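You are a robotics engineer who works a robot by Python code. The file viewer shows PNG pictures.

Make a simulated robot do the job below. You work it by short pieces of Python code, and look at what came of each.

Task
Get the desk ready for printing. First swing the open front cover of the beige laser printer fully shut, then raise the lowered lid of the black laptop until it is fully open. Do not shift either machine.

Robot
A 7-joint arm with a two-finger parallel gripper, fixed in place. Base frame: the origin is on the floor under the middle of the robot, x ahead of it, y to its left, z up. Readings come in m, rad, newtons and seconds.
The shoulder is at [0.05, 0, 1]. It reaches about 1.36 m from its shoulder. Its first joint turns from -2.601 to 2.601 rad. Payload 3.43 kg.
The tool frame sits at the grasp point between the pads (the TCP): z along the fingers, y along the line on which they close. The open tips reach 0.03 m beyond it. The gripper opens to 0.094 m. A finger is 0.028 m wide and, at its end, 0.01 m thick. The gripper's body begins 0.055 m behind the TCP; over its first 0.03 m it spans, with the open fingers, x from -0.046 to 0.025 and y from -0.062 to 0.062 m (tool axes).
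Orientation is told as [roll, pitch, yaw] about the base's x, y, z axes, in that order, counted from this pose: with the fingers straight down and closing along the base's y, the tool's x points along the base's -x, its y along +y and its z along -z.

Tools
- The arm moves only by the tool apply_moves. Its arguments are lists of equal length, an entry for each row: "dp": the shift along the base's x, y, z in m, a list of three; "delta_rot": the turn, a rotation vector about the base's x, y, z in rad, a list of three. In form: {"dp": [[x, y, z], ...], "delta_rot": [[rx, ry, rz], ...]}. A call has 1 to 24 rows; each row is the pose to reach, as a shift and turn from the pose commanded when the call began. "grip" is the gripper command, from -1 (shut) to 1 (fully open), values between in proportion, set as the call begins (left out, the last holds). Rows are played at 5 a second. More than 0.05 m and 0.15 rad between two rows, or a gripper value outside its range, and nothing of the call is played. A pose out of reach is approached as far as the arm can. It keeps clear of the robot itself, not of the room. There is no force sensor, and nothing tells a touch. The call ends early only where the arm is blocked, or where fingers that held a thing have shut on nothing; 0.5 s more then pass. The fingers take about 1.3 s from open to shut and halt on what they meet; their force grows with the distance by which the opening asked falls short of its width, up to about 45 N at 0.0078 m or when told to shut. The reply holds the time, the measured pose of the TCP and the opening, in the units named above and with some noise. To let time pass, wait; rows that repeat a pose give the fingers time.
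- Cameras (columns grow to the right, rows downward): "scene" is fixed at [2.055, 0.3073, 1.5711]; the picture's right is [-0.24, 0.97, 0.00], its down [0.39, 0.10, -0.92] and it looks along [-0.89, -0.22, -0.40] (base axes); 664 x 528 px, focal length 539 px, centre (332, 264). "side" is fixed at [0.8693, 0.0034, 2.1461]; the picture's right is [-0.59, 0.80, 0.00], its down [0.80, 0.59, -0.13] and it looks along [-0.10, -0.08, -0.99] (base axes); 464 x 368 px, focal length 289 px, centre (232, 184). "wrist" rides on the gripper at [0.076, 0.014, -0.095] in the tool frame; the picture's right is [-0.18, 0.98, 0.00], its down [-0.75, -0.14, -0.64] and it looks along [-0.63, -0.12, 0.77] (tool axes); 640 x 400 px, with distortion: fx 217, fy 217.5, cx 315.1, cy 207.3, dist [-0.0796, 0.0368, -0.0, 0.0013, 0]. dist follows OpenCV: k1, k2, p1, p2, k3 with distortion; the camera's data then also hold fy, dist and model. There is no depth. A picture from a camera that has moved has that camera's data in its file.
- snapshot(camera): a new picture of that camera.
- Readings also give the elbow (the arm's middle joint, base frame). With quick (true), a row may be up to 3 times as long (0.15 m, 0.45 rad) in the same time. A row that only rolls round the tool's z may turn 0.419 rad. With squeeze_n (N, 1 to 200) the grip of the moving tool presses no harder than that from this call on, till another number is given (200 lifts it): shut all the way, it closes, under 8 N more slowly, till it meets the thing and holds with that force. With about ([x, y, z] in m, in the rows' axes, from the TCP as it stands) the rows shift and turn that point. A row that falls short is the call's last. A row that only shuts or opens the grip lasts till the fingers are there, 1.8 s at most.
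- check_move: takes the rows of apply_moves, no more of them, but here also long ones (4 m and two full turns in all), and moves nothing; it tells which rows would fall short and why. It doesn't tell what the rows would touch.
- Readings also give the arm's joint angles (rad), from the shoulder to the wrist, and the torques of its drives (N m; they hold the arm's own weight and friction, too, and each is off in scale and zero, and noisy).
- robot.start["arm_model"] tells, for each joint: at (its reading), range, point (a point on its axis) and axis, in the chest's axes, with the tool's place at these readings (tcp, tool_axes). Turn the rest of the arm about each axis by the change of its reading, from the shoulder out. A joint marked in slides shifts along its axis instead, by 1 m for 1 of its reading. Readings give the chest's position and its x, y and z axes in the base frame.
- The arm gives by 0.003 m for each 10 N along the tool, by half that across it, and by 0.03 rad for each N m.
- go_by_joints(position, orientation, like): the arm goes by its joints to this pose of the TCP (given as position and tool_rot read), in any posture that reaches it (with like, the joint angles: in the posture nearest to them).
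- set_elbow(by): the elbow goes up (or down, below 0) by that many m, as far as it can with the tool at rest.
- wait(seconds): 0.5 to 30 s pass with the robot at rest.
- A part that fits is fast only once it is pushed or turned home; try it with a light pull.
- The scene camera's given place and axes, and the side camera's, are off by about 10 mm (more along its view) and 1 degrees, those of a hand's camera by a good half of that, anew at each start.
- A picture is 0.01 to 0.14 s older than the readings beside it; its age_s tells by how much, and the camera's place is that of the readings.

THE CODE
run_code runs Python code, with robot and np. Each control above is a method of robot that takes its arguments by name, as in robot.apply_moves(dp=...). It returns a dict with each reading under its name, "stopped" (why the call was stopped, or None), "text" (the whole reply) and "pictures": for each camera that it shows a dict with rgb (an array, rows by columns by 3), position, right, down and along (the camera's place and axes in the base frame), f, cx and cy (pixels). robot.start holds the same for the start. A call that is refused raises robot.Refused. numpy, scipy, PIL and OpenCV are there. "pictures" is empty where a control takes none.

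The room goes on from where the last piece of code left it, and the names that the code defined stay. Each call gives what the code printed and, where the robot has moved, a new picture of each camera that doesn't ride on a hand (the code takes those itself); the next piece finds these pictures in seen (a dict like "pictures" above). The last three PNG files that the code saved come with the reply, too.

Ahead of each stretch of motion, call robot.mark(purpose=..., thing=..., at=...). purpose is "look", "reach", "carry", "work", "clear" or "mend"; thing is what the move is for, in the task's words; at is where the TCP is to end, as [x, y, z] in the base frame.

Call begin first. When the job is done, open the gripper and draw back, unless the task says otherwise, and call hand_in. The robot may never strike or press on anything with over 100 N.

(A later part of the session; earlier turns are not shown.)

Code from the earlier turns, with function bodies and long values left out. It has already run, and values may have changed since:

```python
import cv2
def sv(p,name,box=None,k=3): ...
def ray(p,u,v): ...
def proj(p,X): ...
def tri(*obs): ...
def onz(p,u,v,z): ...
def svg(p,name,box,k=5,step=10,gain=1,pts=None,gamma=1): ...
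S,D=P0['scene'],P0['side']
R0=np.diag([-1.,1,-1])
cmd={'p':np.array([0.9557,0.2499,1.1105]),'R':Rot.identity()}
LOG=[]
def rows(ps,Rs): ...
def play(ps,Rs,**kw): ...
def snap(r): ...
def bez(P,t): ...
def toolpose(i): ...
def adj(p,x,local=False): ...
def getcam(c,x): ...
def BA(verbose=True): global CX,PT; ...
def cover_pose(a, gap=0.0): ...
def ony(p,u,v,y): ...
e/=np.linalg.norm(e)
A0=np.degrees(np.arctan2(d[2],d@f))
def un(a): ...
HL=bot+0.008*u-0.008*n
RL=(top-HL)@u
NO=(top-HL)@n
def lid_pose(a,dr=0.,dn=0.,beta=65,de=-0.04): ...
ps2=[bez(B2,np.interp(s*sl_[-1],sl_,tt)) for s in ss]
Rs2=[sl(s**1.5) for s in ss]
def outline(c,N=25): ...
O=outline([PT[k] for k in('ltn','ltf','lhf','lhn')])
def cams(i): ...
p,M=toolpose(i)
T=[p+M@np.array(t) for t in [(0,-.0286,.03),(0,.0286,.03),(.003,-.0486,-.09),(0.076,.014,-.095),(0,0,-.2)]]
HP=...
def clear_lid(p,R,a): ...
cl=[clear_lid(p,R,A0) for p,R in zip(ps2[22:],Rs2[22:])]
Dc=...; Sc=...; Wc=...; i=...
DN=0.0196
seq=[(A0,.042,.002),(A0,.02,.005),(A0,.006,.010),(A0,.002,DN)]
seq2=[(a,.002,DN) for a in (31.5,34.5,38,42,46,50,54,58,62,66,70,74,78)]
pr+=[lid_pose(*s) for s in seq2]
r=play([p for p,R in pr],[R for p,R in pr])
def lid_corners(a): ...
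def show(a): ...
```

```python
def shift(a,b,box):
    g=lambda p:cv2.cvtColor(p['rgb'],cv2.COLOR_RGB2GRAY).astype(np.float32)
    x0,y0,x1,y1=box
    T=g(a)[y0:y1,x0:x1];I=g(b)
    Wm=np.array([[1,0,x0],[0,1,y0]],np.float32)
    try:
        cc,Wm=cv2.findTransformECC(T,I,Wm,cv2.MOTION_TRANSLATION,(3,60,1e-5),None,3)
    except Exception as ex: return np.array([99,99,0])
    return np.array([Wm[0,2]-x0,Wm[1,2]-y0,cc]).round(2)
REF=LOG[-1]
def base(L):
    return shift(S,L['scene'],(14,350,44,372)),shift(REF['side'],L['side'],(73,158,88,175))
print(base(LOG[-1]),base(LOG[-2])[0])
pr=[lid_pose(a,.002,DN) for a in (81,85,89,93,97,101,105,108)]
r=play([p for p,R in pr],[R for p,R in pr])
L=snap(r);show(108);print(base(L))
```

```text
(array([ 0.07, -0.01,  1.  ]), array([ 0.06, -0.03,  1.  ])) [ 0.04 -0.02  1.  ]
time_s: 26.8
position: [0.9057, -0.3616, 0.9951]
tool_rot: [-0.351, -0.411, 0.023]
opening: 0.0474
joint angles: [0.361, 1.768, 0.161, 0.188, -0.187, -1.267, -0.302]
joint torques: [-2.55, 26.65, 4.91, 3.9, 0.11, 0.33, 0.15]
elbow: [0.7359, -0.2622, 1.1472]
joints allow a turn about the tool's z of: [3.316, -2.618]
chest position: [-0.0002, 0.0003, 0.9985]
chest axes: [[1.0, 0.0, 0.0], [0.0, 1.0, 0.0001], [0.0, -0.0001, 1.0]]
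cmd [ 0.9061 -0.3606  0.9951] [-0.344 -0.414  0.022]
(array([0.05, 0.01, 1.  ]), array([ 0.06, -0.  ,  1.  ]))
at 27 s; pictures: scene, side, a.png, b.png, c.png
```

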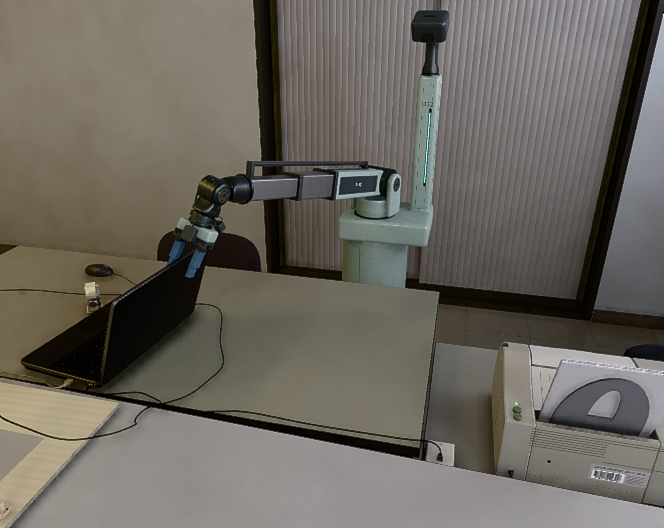

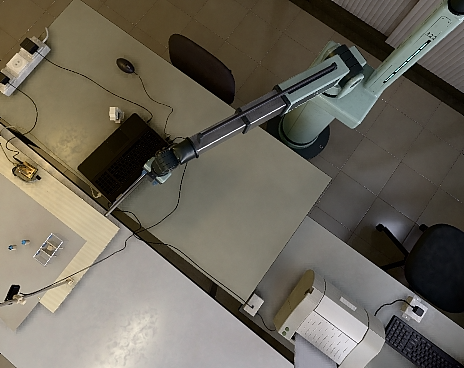

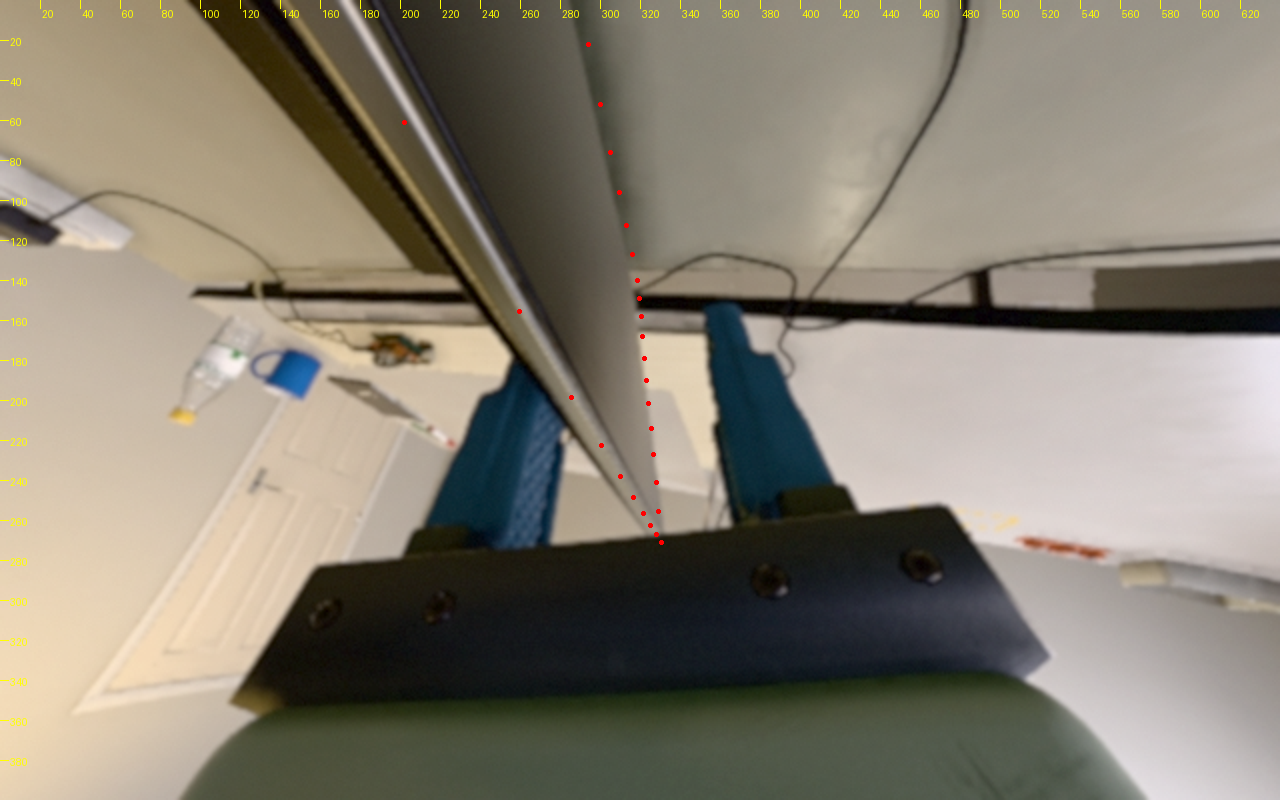

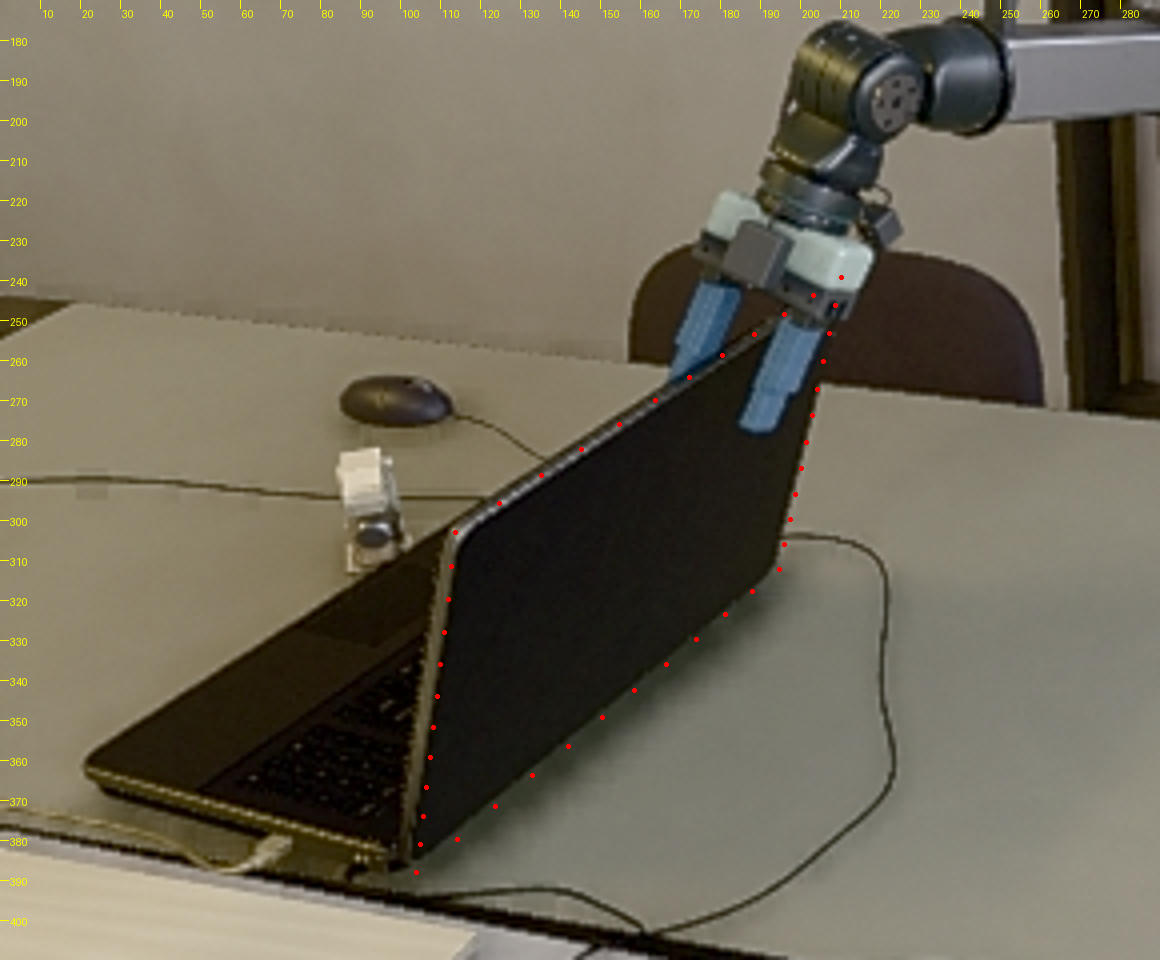

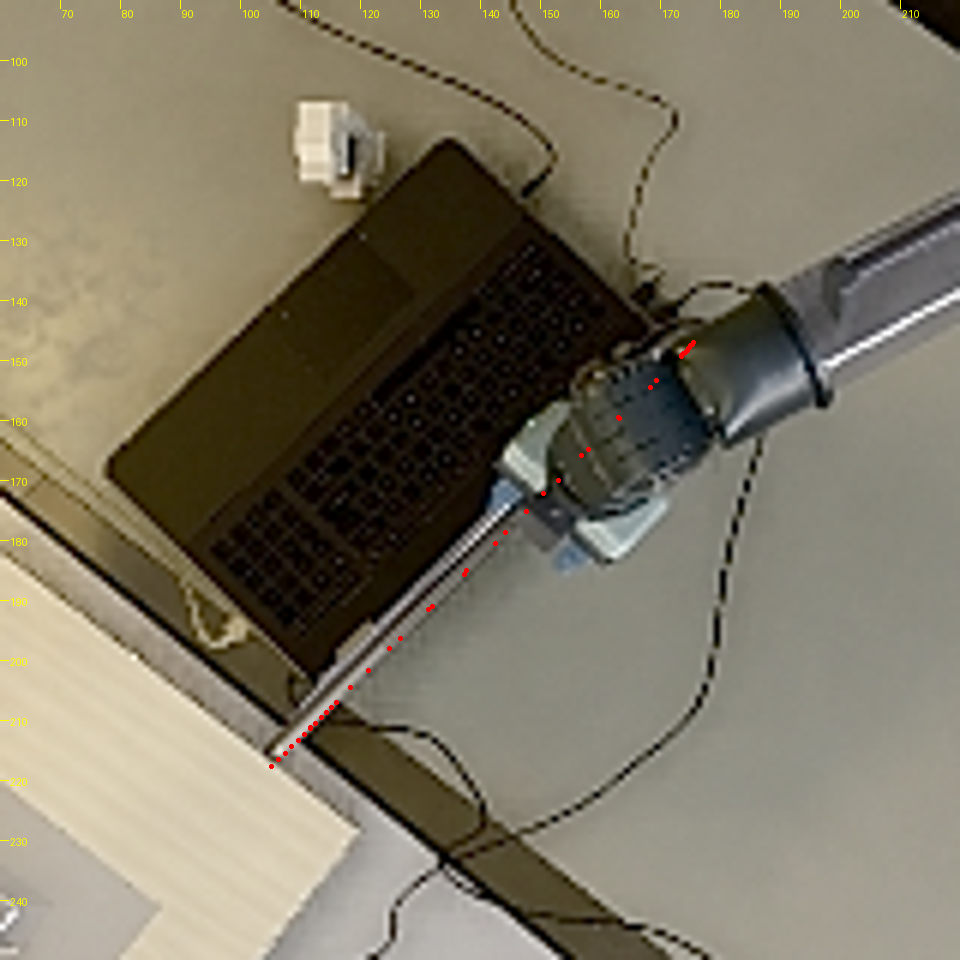

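```python
ang=108
def step(da):
    global ang
    pr=[lid_pose(a,.002,DN) for a in (ang+da/2,ang+da)]
    r=robot.apply_moves(**rows([p for p,R in pr],[R for p,R in pr]))
    ang+=da;cmd['p'],cmd['R']=pr[-1]
    L=snap(r);b=base(L);lag=(cmd['p']-np.array(r['position']))@un(ang)[1]
    print(ang,r['stopped'],'lag',round(lag,4),r['joint torques'],b)
    return r['stopped'] is not None or lag>0.0025 or np.abs(b[0][:2]).max()>0.25 or r['joint torques'][0]<-4.2
while ang<144:
    if step(4):break
show(ang)
```

```text
112 None lag 0.0001 [-2.36, 26.66, 4.92, 4.28, -0.07, 0.33, 0.12] (array([0.06, 0.01, 1.  ]), array([ 0.06, -0.02,  1.  ]))
116 None lag 0.001 [-1.92, 27.49, 5.13, 4.4, -0.05, 0.35, 0.03] (array([0.06, 0.  , 1.  ]), array([ 0.07, -0.02,  1.  ]))
120 None lag 0.0003 [-1.26, 27.21, 5.17, 4.36, -0.57, 0.55, 0.15] (array([0.05, 0.02, 1.  ]), array([ 0.06, -0.02,  1.  ]))
124 None lag -0.0014 [-2.09, 26.67, 4.21, 3.55, -0.39, 0.52, 0.13] (array([0.07, 0.01, 1.  ]), array([ 0.04, -0.01,  1.  ]))
128 None lag 0.0014 [-2.76, 24.72, 2.07, 1.78, -0.25, 0.33, 0.06] (array([0.06, 0.03, 1.  ]), array([ 0.04, -0.01,  1.  ]))
132 None lag 0.0034 [-6.13, 24.31, 2.05, 1.88, 0.35, 0.38, 0.09] (array([-0.78, -3.67,  0.99]), array([-0.95, -0.27,  1.  ]))
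at 32 s; pictures: scene, side, a.png, b.png, c.png
```

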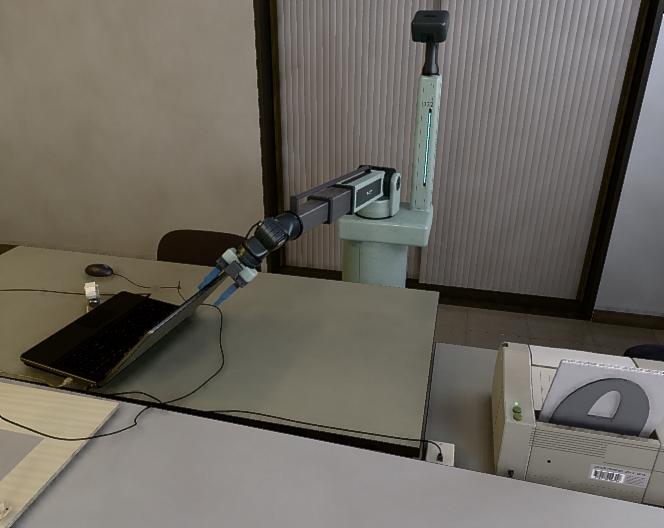

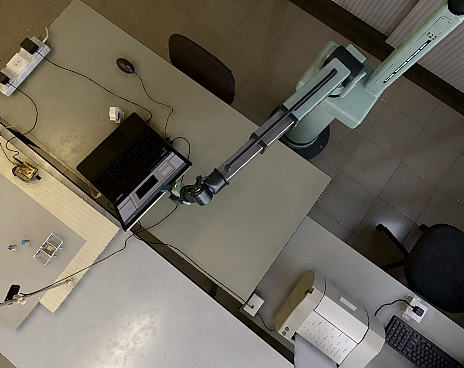

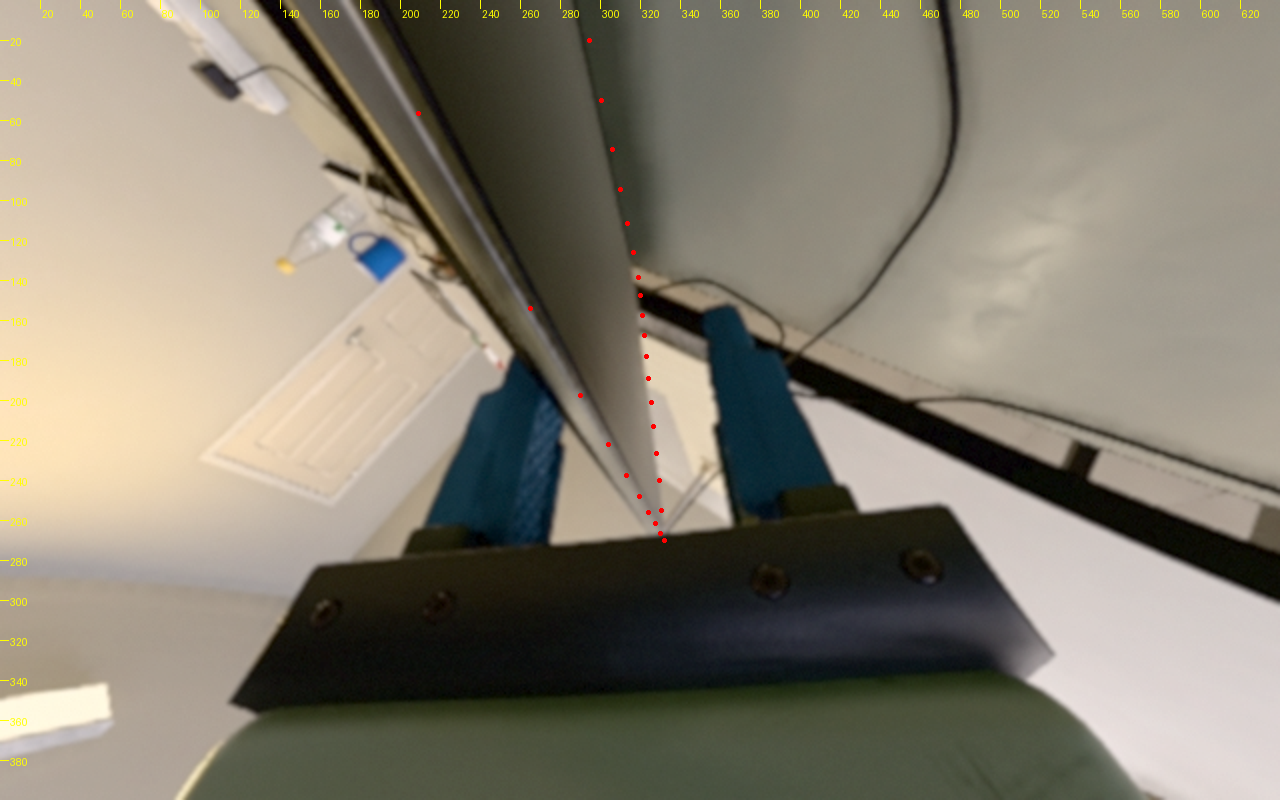

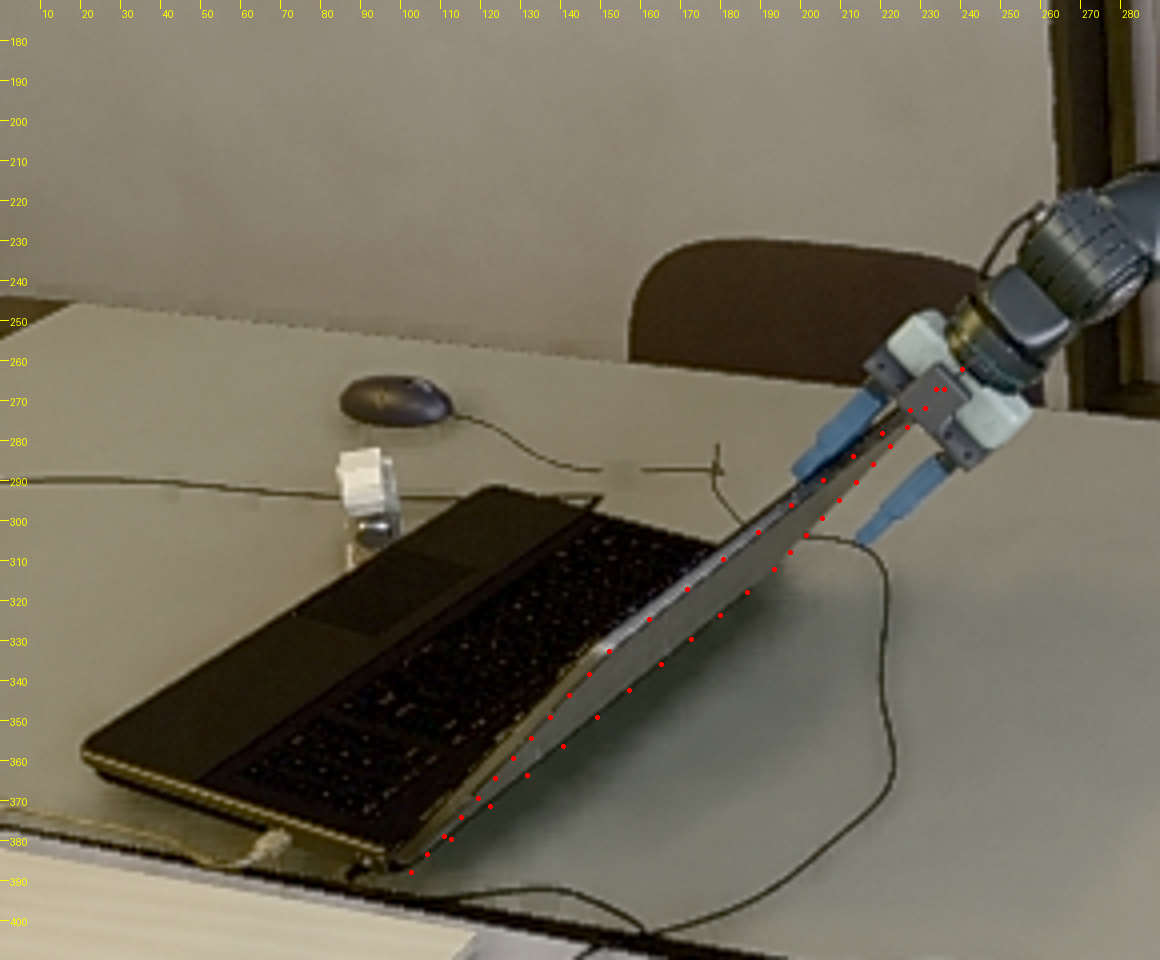

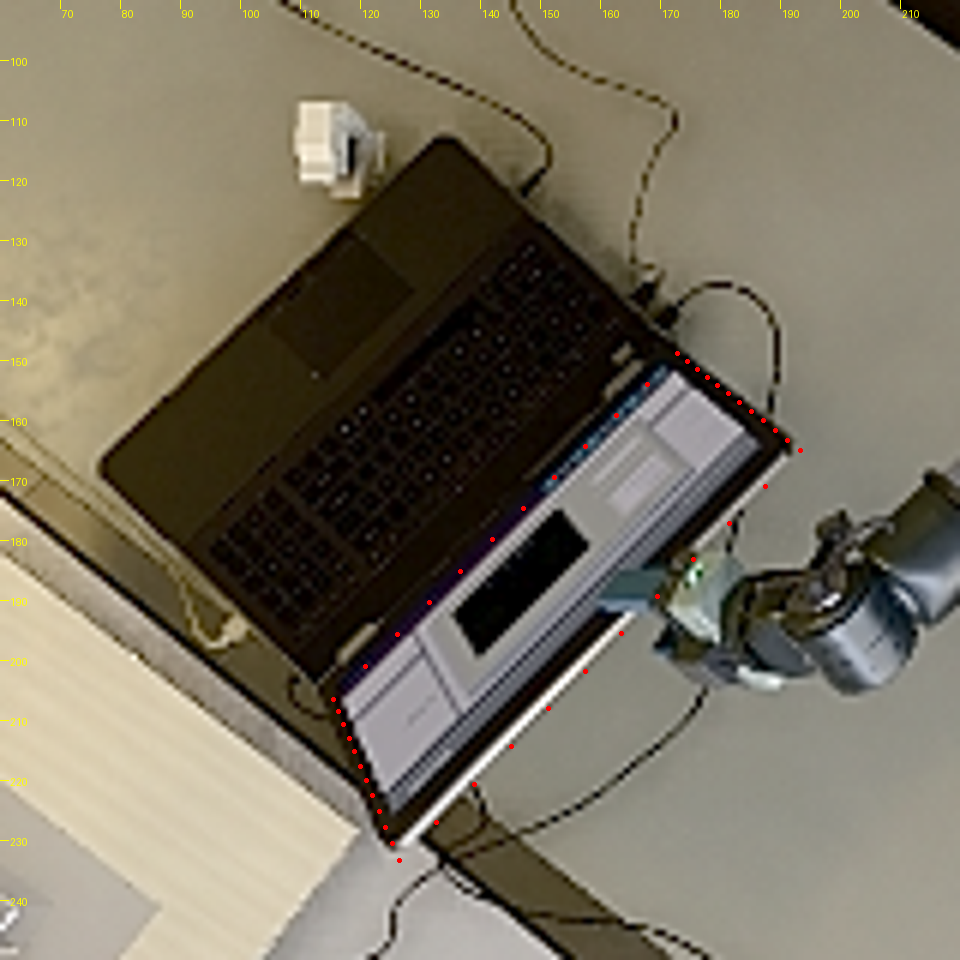

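```python
seq=[(131,.002,DN),(130,.002,DN),(129.2,.002,DN),(128.4,.002,DN),(128,.004,.014),(128,.015,.008),(128,.04,.006),(128,.075,.01),(128,.11,.005)]
pr=[lid_pose(*s) for s in seq]
pe=pr[-1][0]+np.array([-0.015,0.01,0.035]);pr.append((pe,pr[-1][1]))
pe=pe+np.array([-0.015,0.005,0.025]);pr.append((pe,pr[-1][1]))
robot.mark(purpose='clear',thing='lid of the black laptop',at=pe.tolist())
r=play([p for p,R in pr[:5]],[R for p,R in pr[:5]])
L=snap(r);b=base(L);print(b)
if np.abs(b[0][:2]).max()<1:
    r=play([p for p,R in pr[5:]],[R for p,R in pr[5:]],grip=1)
    L=snap(r);print(base(L))
show(128.5)
```

```text
time_s: 33.0
position: [0.9152, -0.2873, 0.9504]
tool_rot: [-0.716, -0.34, 0.159]
opening: 0.0473
joint angles: [0.206, 1.684, 0.145, 0.173, -0.602, -1.176, -0.145]
joint torques: [-0.6, 27.17, 4.17, 3.89, -0.83, 0.47, 0.05]
elbow: [0.7475, -0.1462, 1.084]
joints allow a turn about the tool's z of: [3.142, -2.793]
chest position: [-0.0002, 0.0004, 0.9985]
chest axes: [[1.0, 0.0, 0.0], [0.0, 1.0, 0.0], [0.0, 0.0, 1.0]]
cmd [ 0.9149 -0.2877  0.9501] [-0.711 -0.34   0.159]
(array([0.06, 0.01, 1.  ]), array([0.07, 0.01, 1.  ]))
time_s: 34.6
position: [0.8918, -0.215, 1.0994]
tool_rot: [-0.715, -0.342, 0.157]
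opening: 0.0936
joint angles: [0.12, 1.873, 0.143, 0.169, -0.607, -1.379, -0.183]
joint torques: [-0.67, 25.3, 9.83, 8.33, -0.98, 0.52, 0.09]
elbow: [0.7277, -0.0796, 1.2147]
joints allow a turn about the tool's z of: [3.142, -2.793]
chest position: [-0.0002, 0.0004, 0.9985]
chest axes: [[1.0, 0.0, 0.0], [0.0, 1.0, 0.0], [0.0, 0.0, 1.0]]
cmd [ 0.892  -0.215   1.0992] [-0.711 -0.34   0.159]
(array([0.07, 0.02, 1.  ]), array([ 0.08, -0.01,  1.  ]))
at 35 s; pictures: scene, side, a.png, b.png, c.png
```

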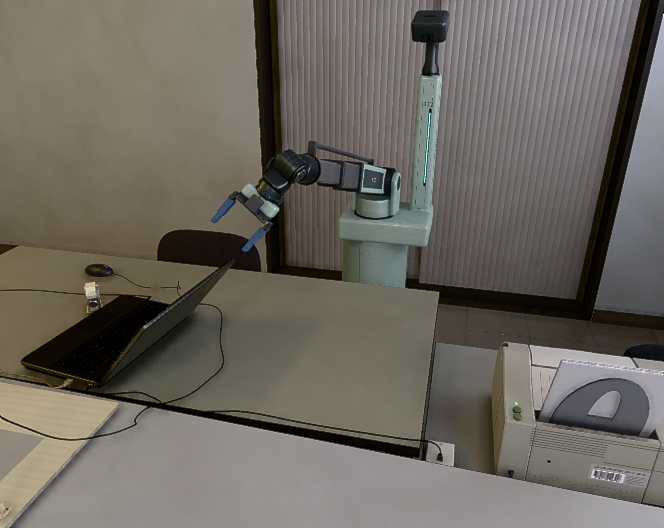

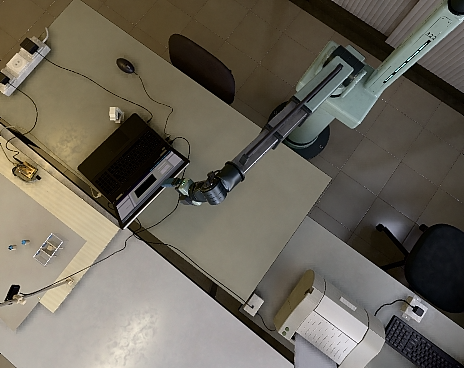

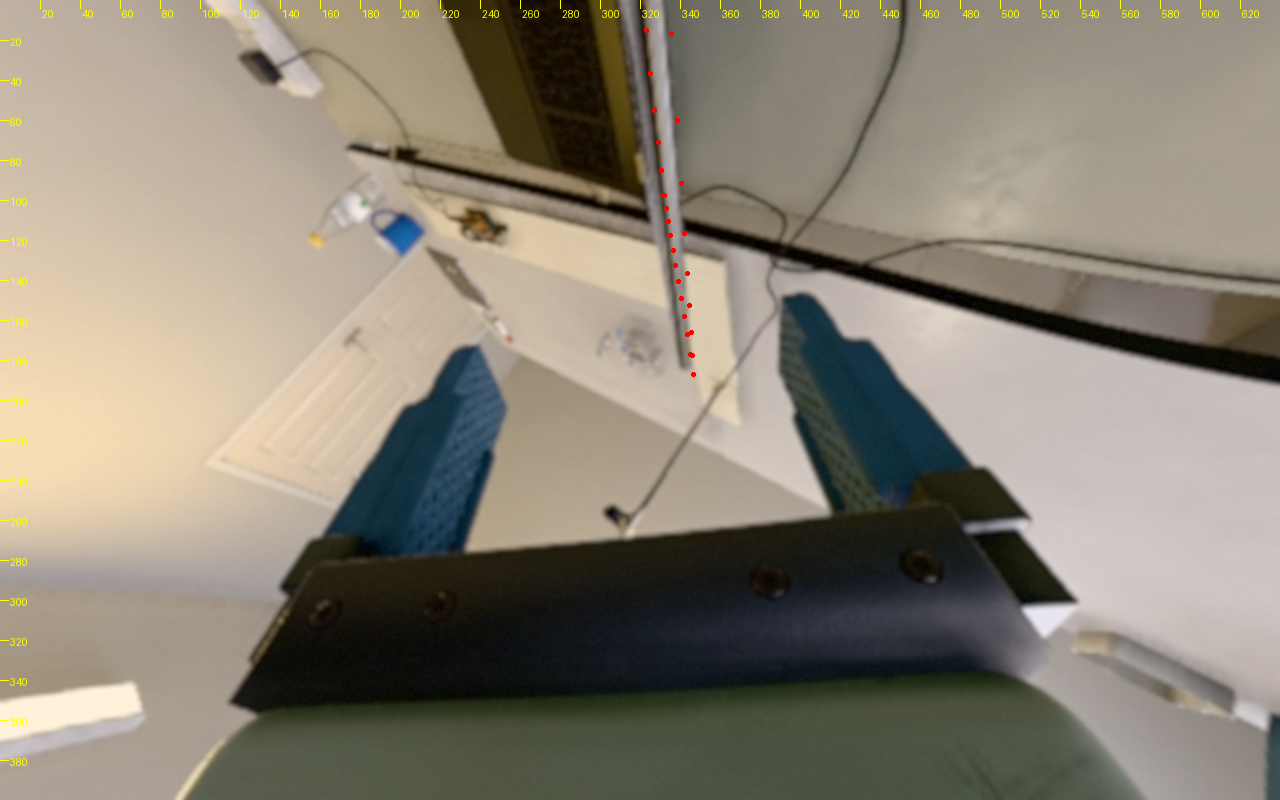

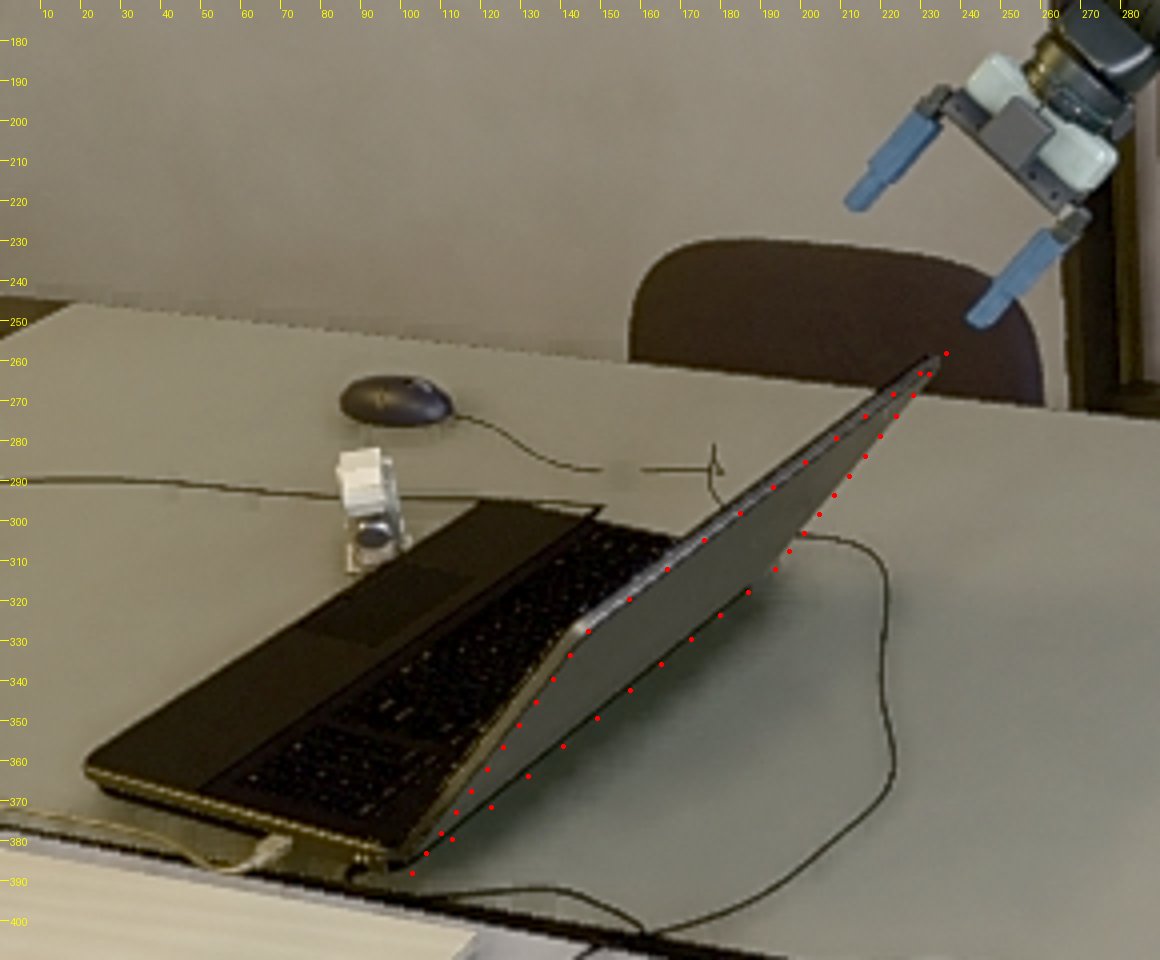

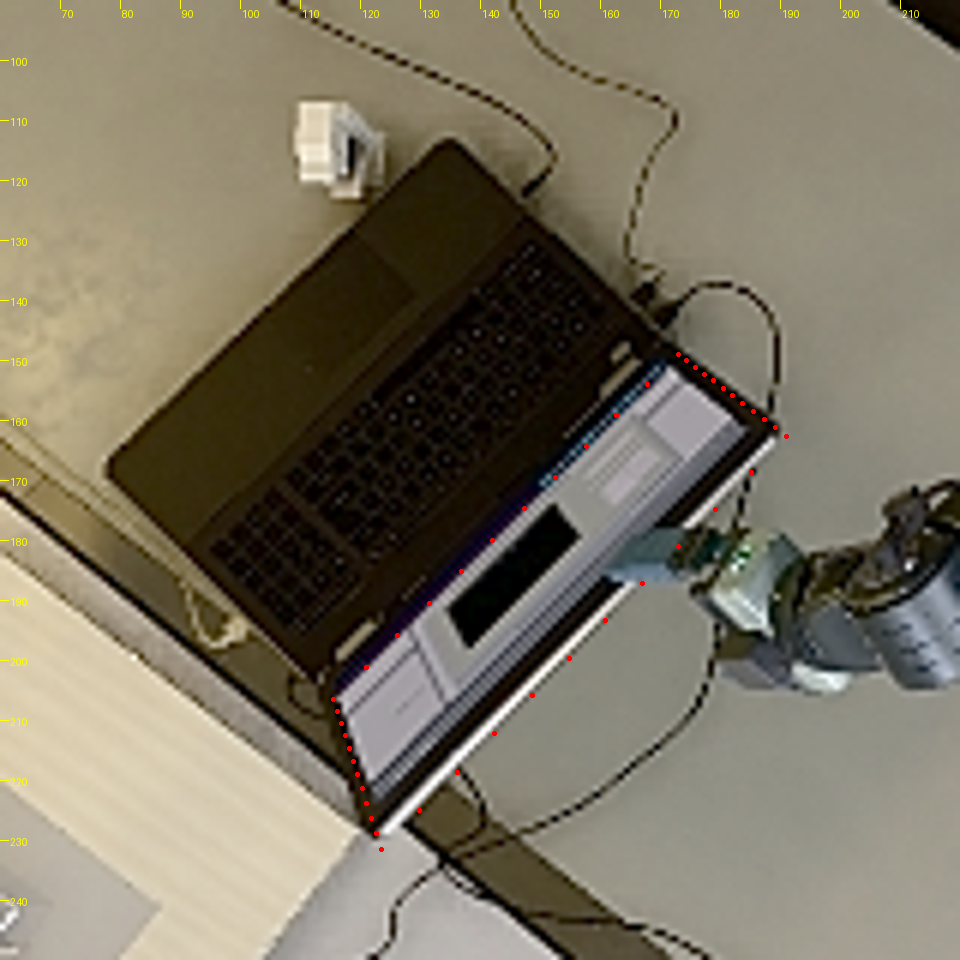

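```python
F=LOG[-1]
for k in (-5,-4,-3,-2):
    print(k,'lid vs final',shift(F['scene'],LOG[k]['scene'],(205,262,240,296)),shift(F['side'],LOG[k]['side'],(116,212,140,232)))
print('printer',shift(S,F['scene'],(495,425,650,495)),shift(LOG[1]['side'],F['side'],(272,310,300,340)))
print('laptop base',base(F))
svg(F['side'],'a.png',(260,250,410,368),6)
svg(F['scene'],'b.png',(480,300,664,450),5)
```

```text
-5 lid vs final [-5.58  5.29  0.71] [-2.67 -2.62  0.95]
-4 lid vs final [-4.42  3.74  0.67] [ 0.03 -0.05  1.  ]
-3 lid vs final [1.48 1.49 0.66] [2.7  2.3  0.95]
-2 lid vs final [-3.91  3.64  0.7 ] [ 0.04 -0.01  1.  ]
printer [-0.01  0.01  1.  ] [ 0.05 -0.06  1.  ]
laptop base (array([0.07, 0.02, 1.  ]), array([ 0.08, -0.01,  1.  ]))
at 35 s; pictures: a.png, b.png
```

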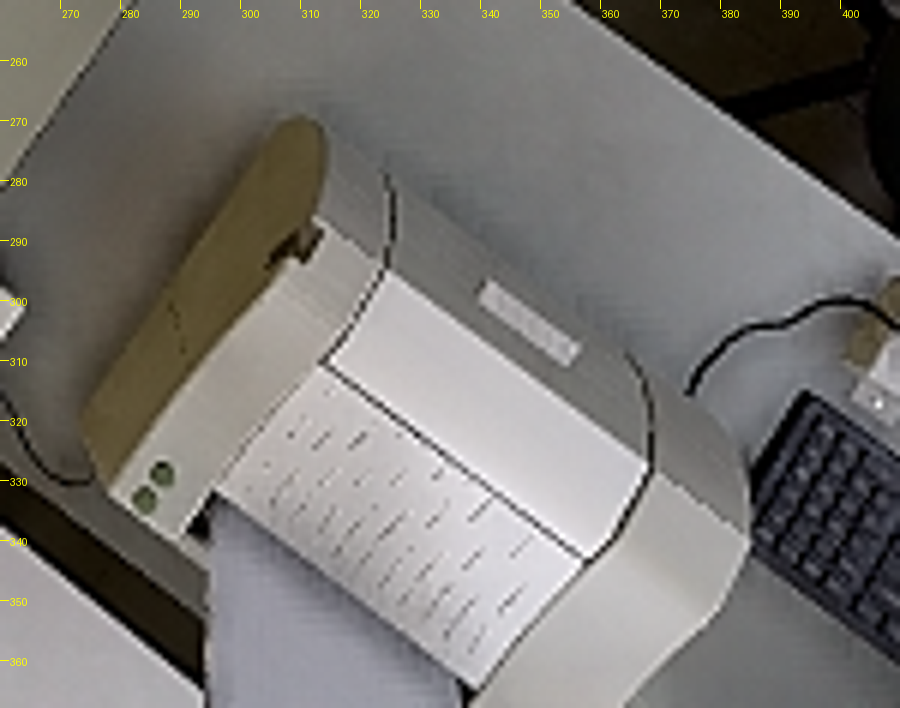

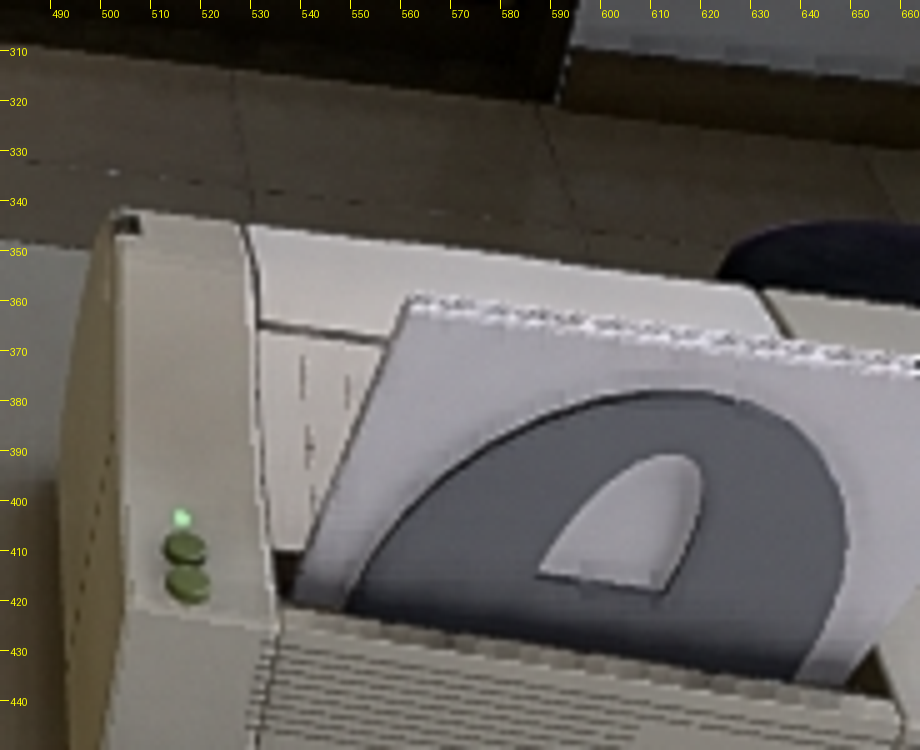

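Request:
hand_in()

```text
Handed in.
```

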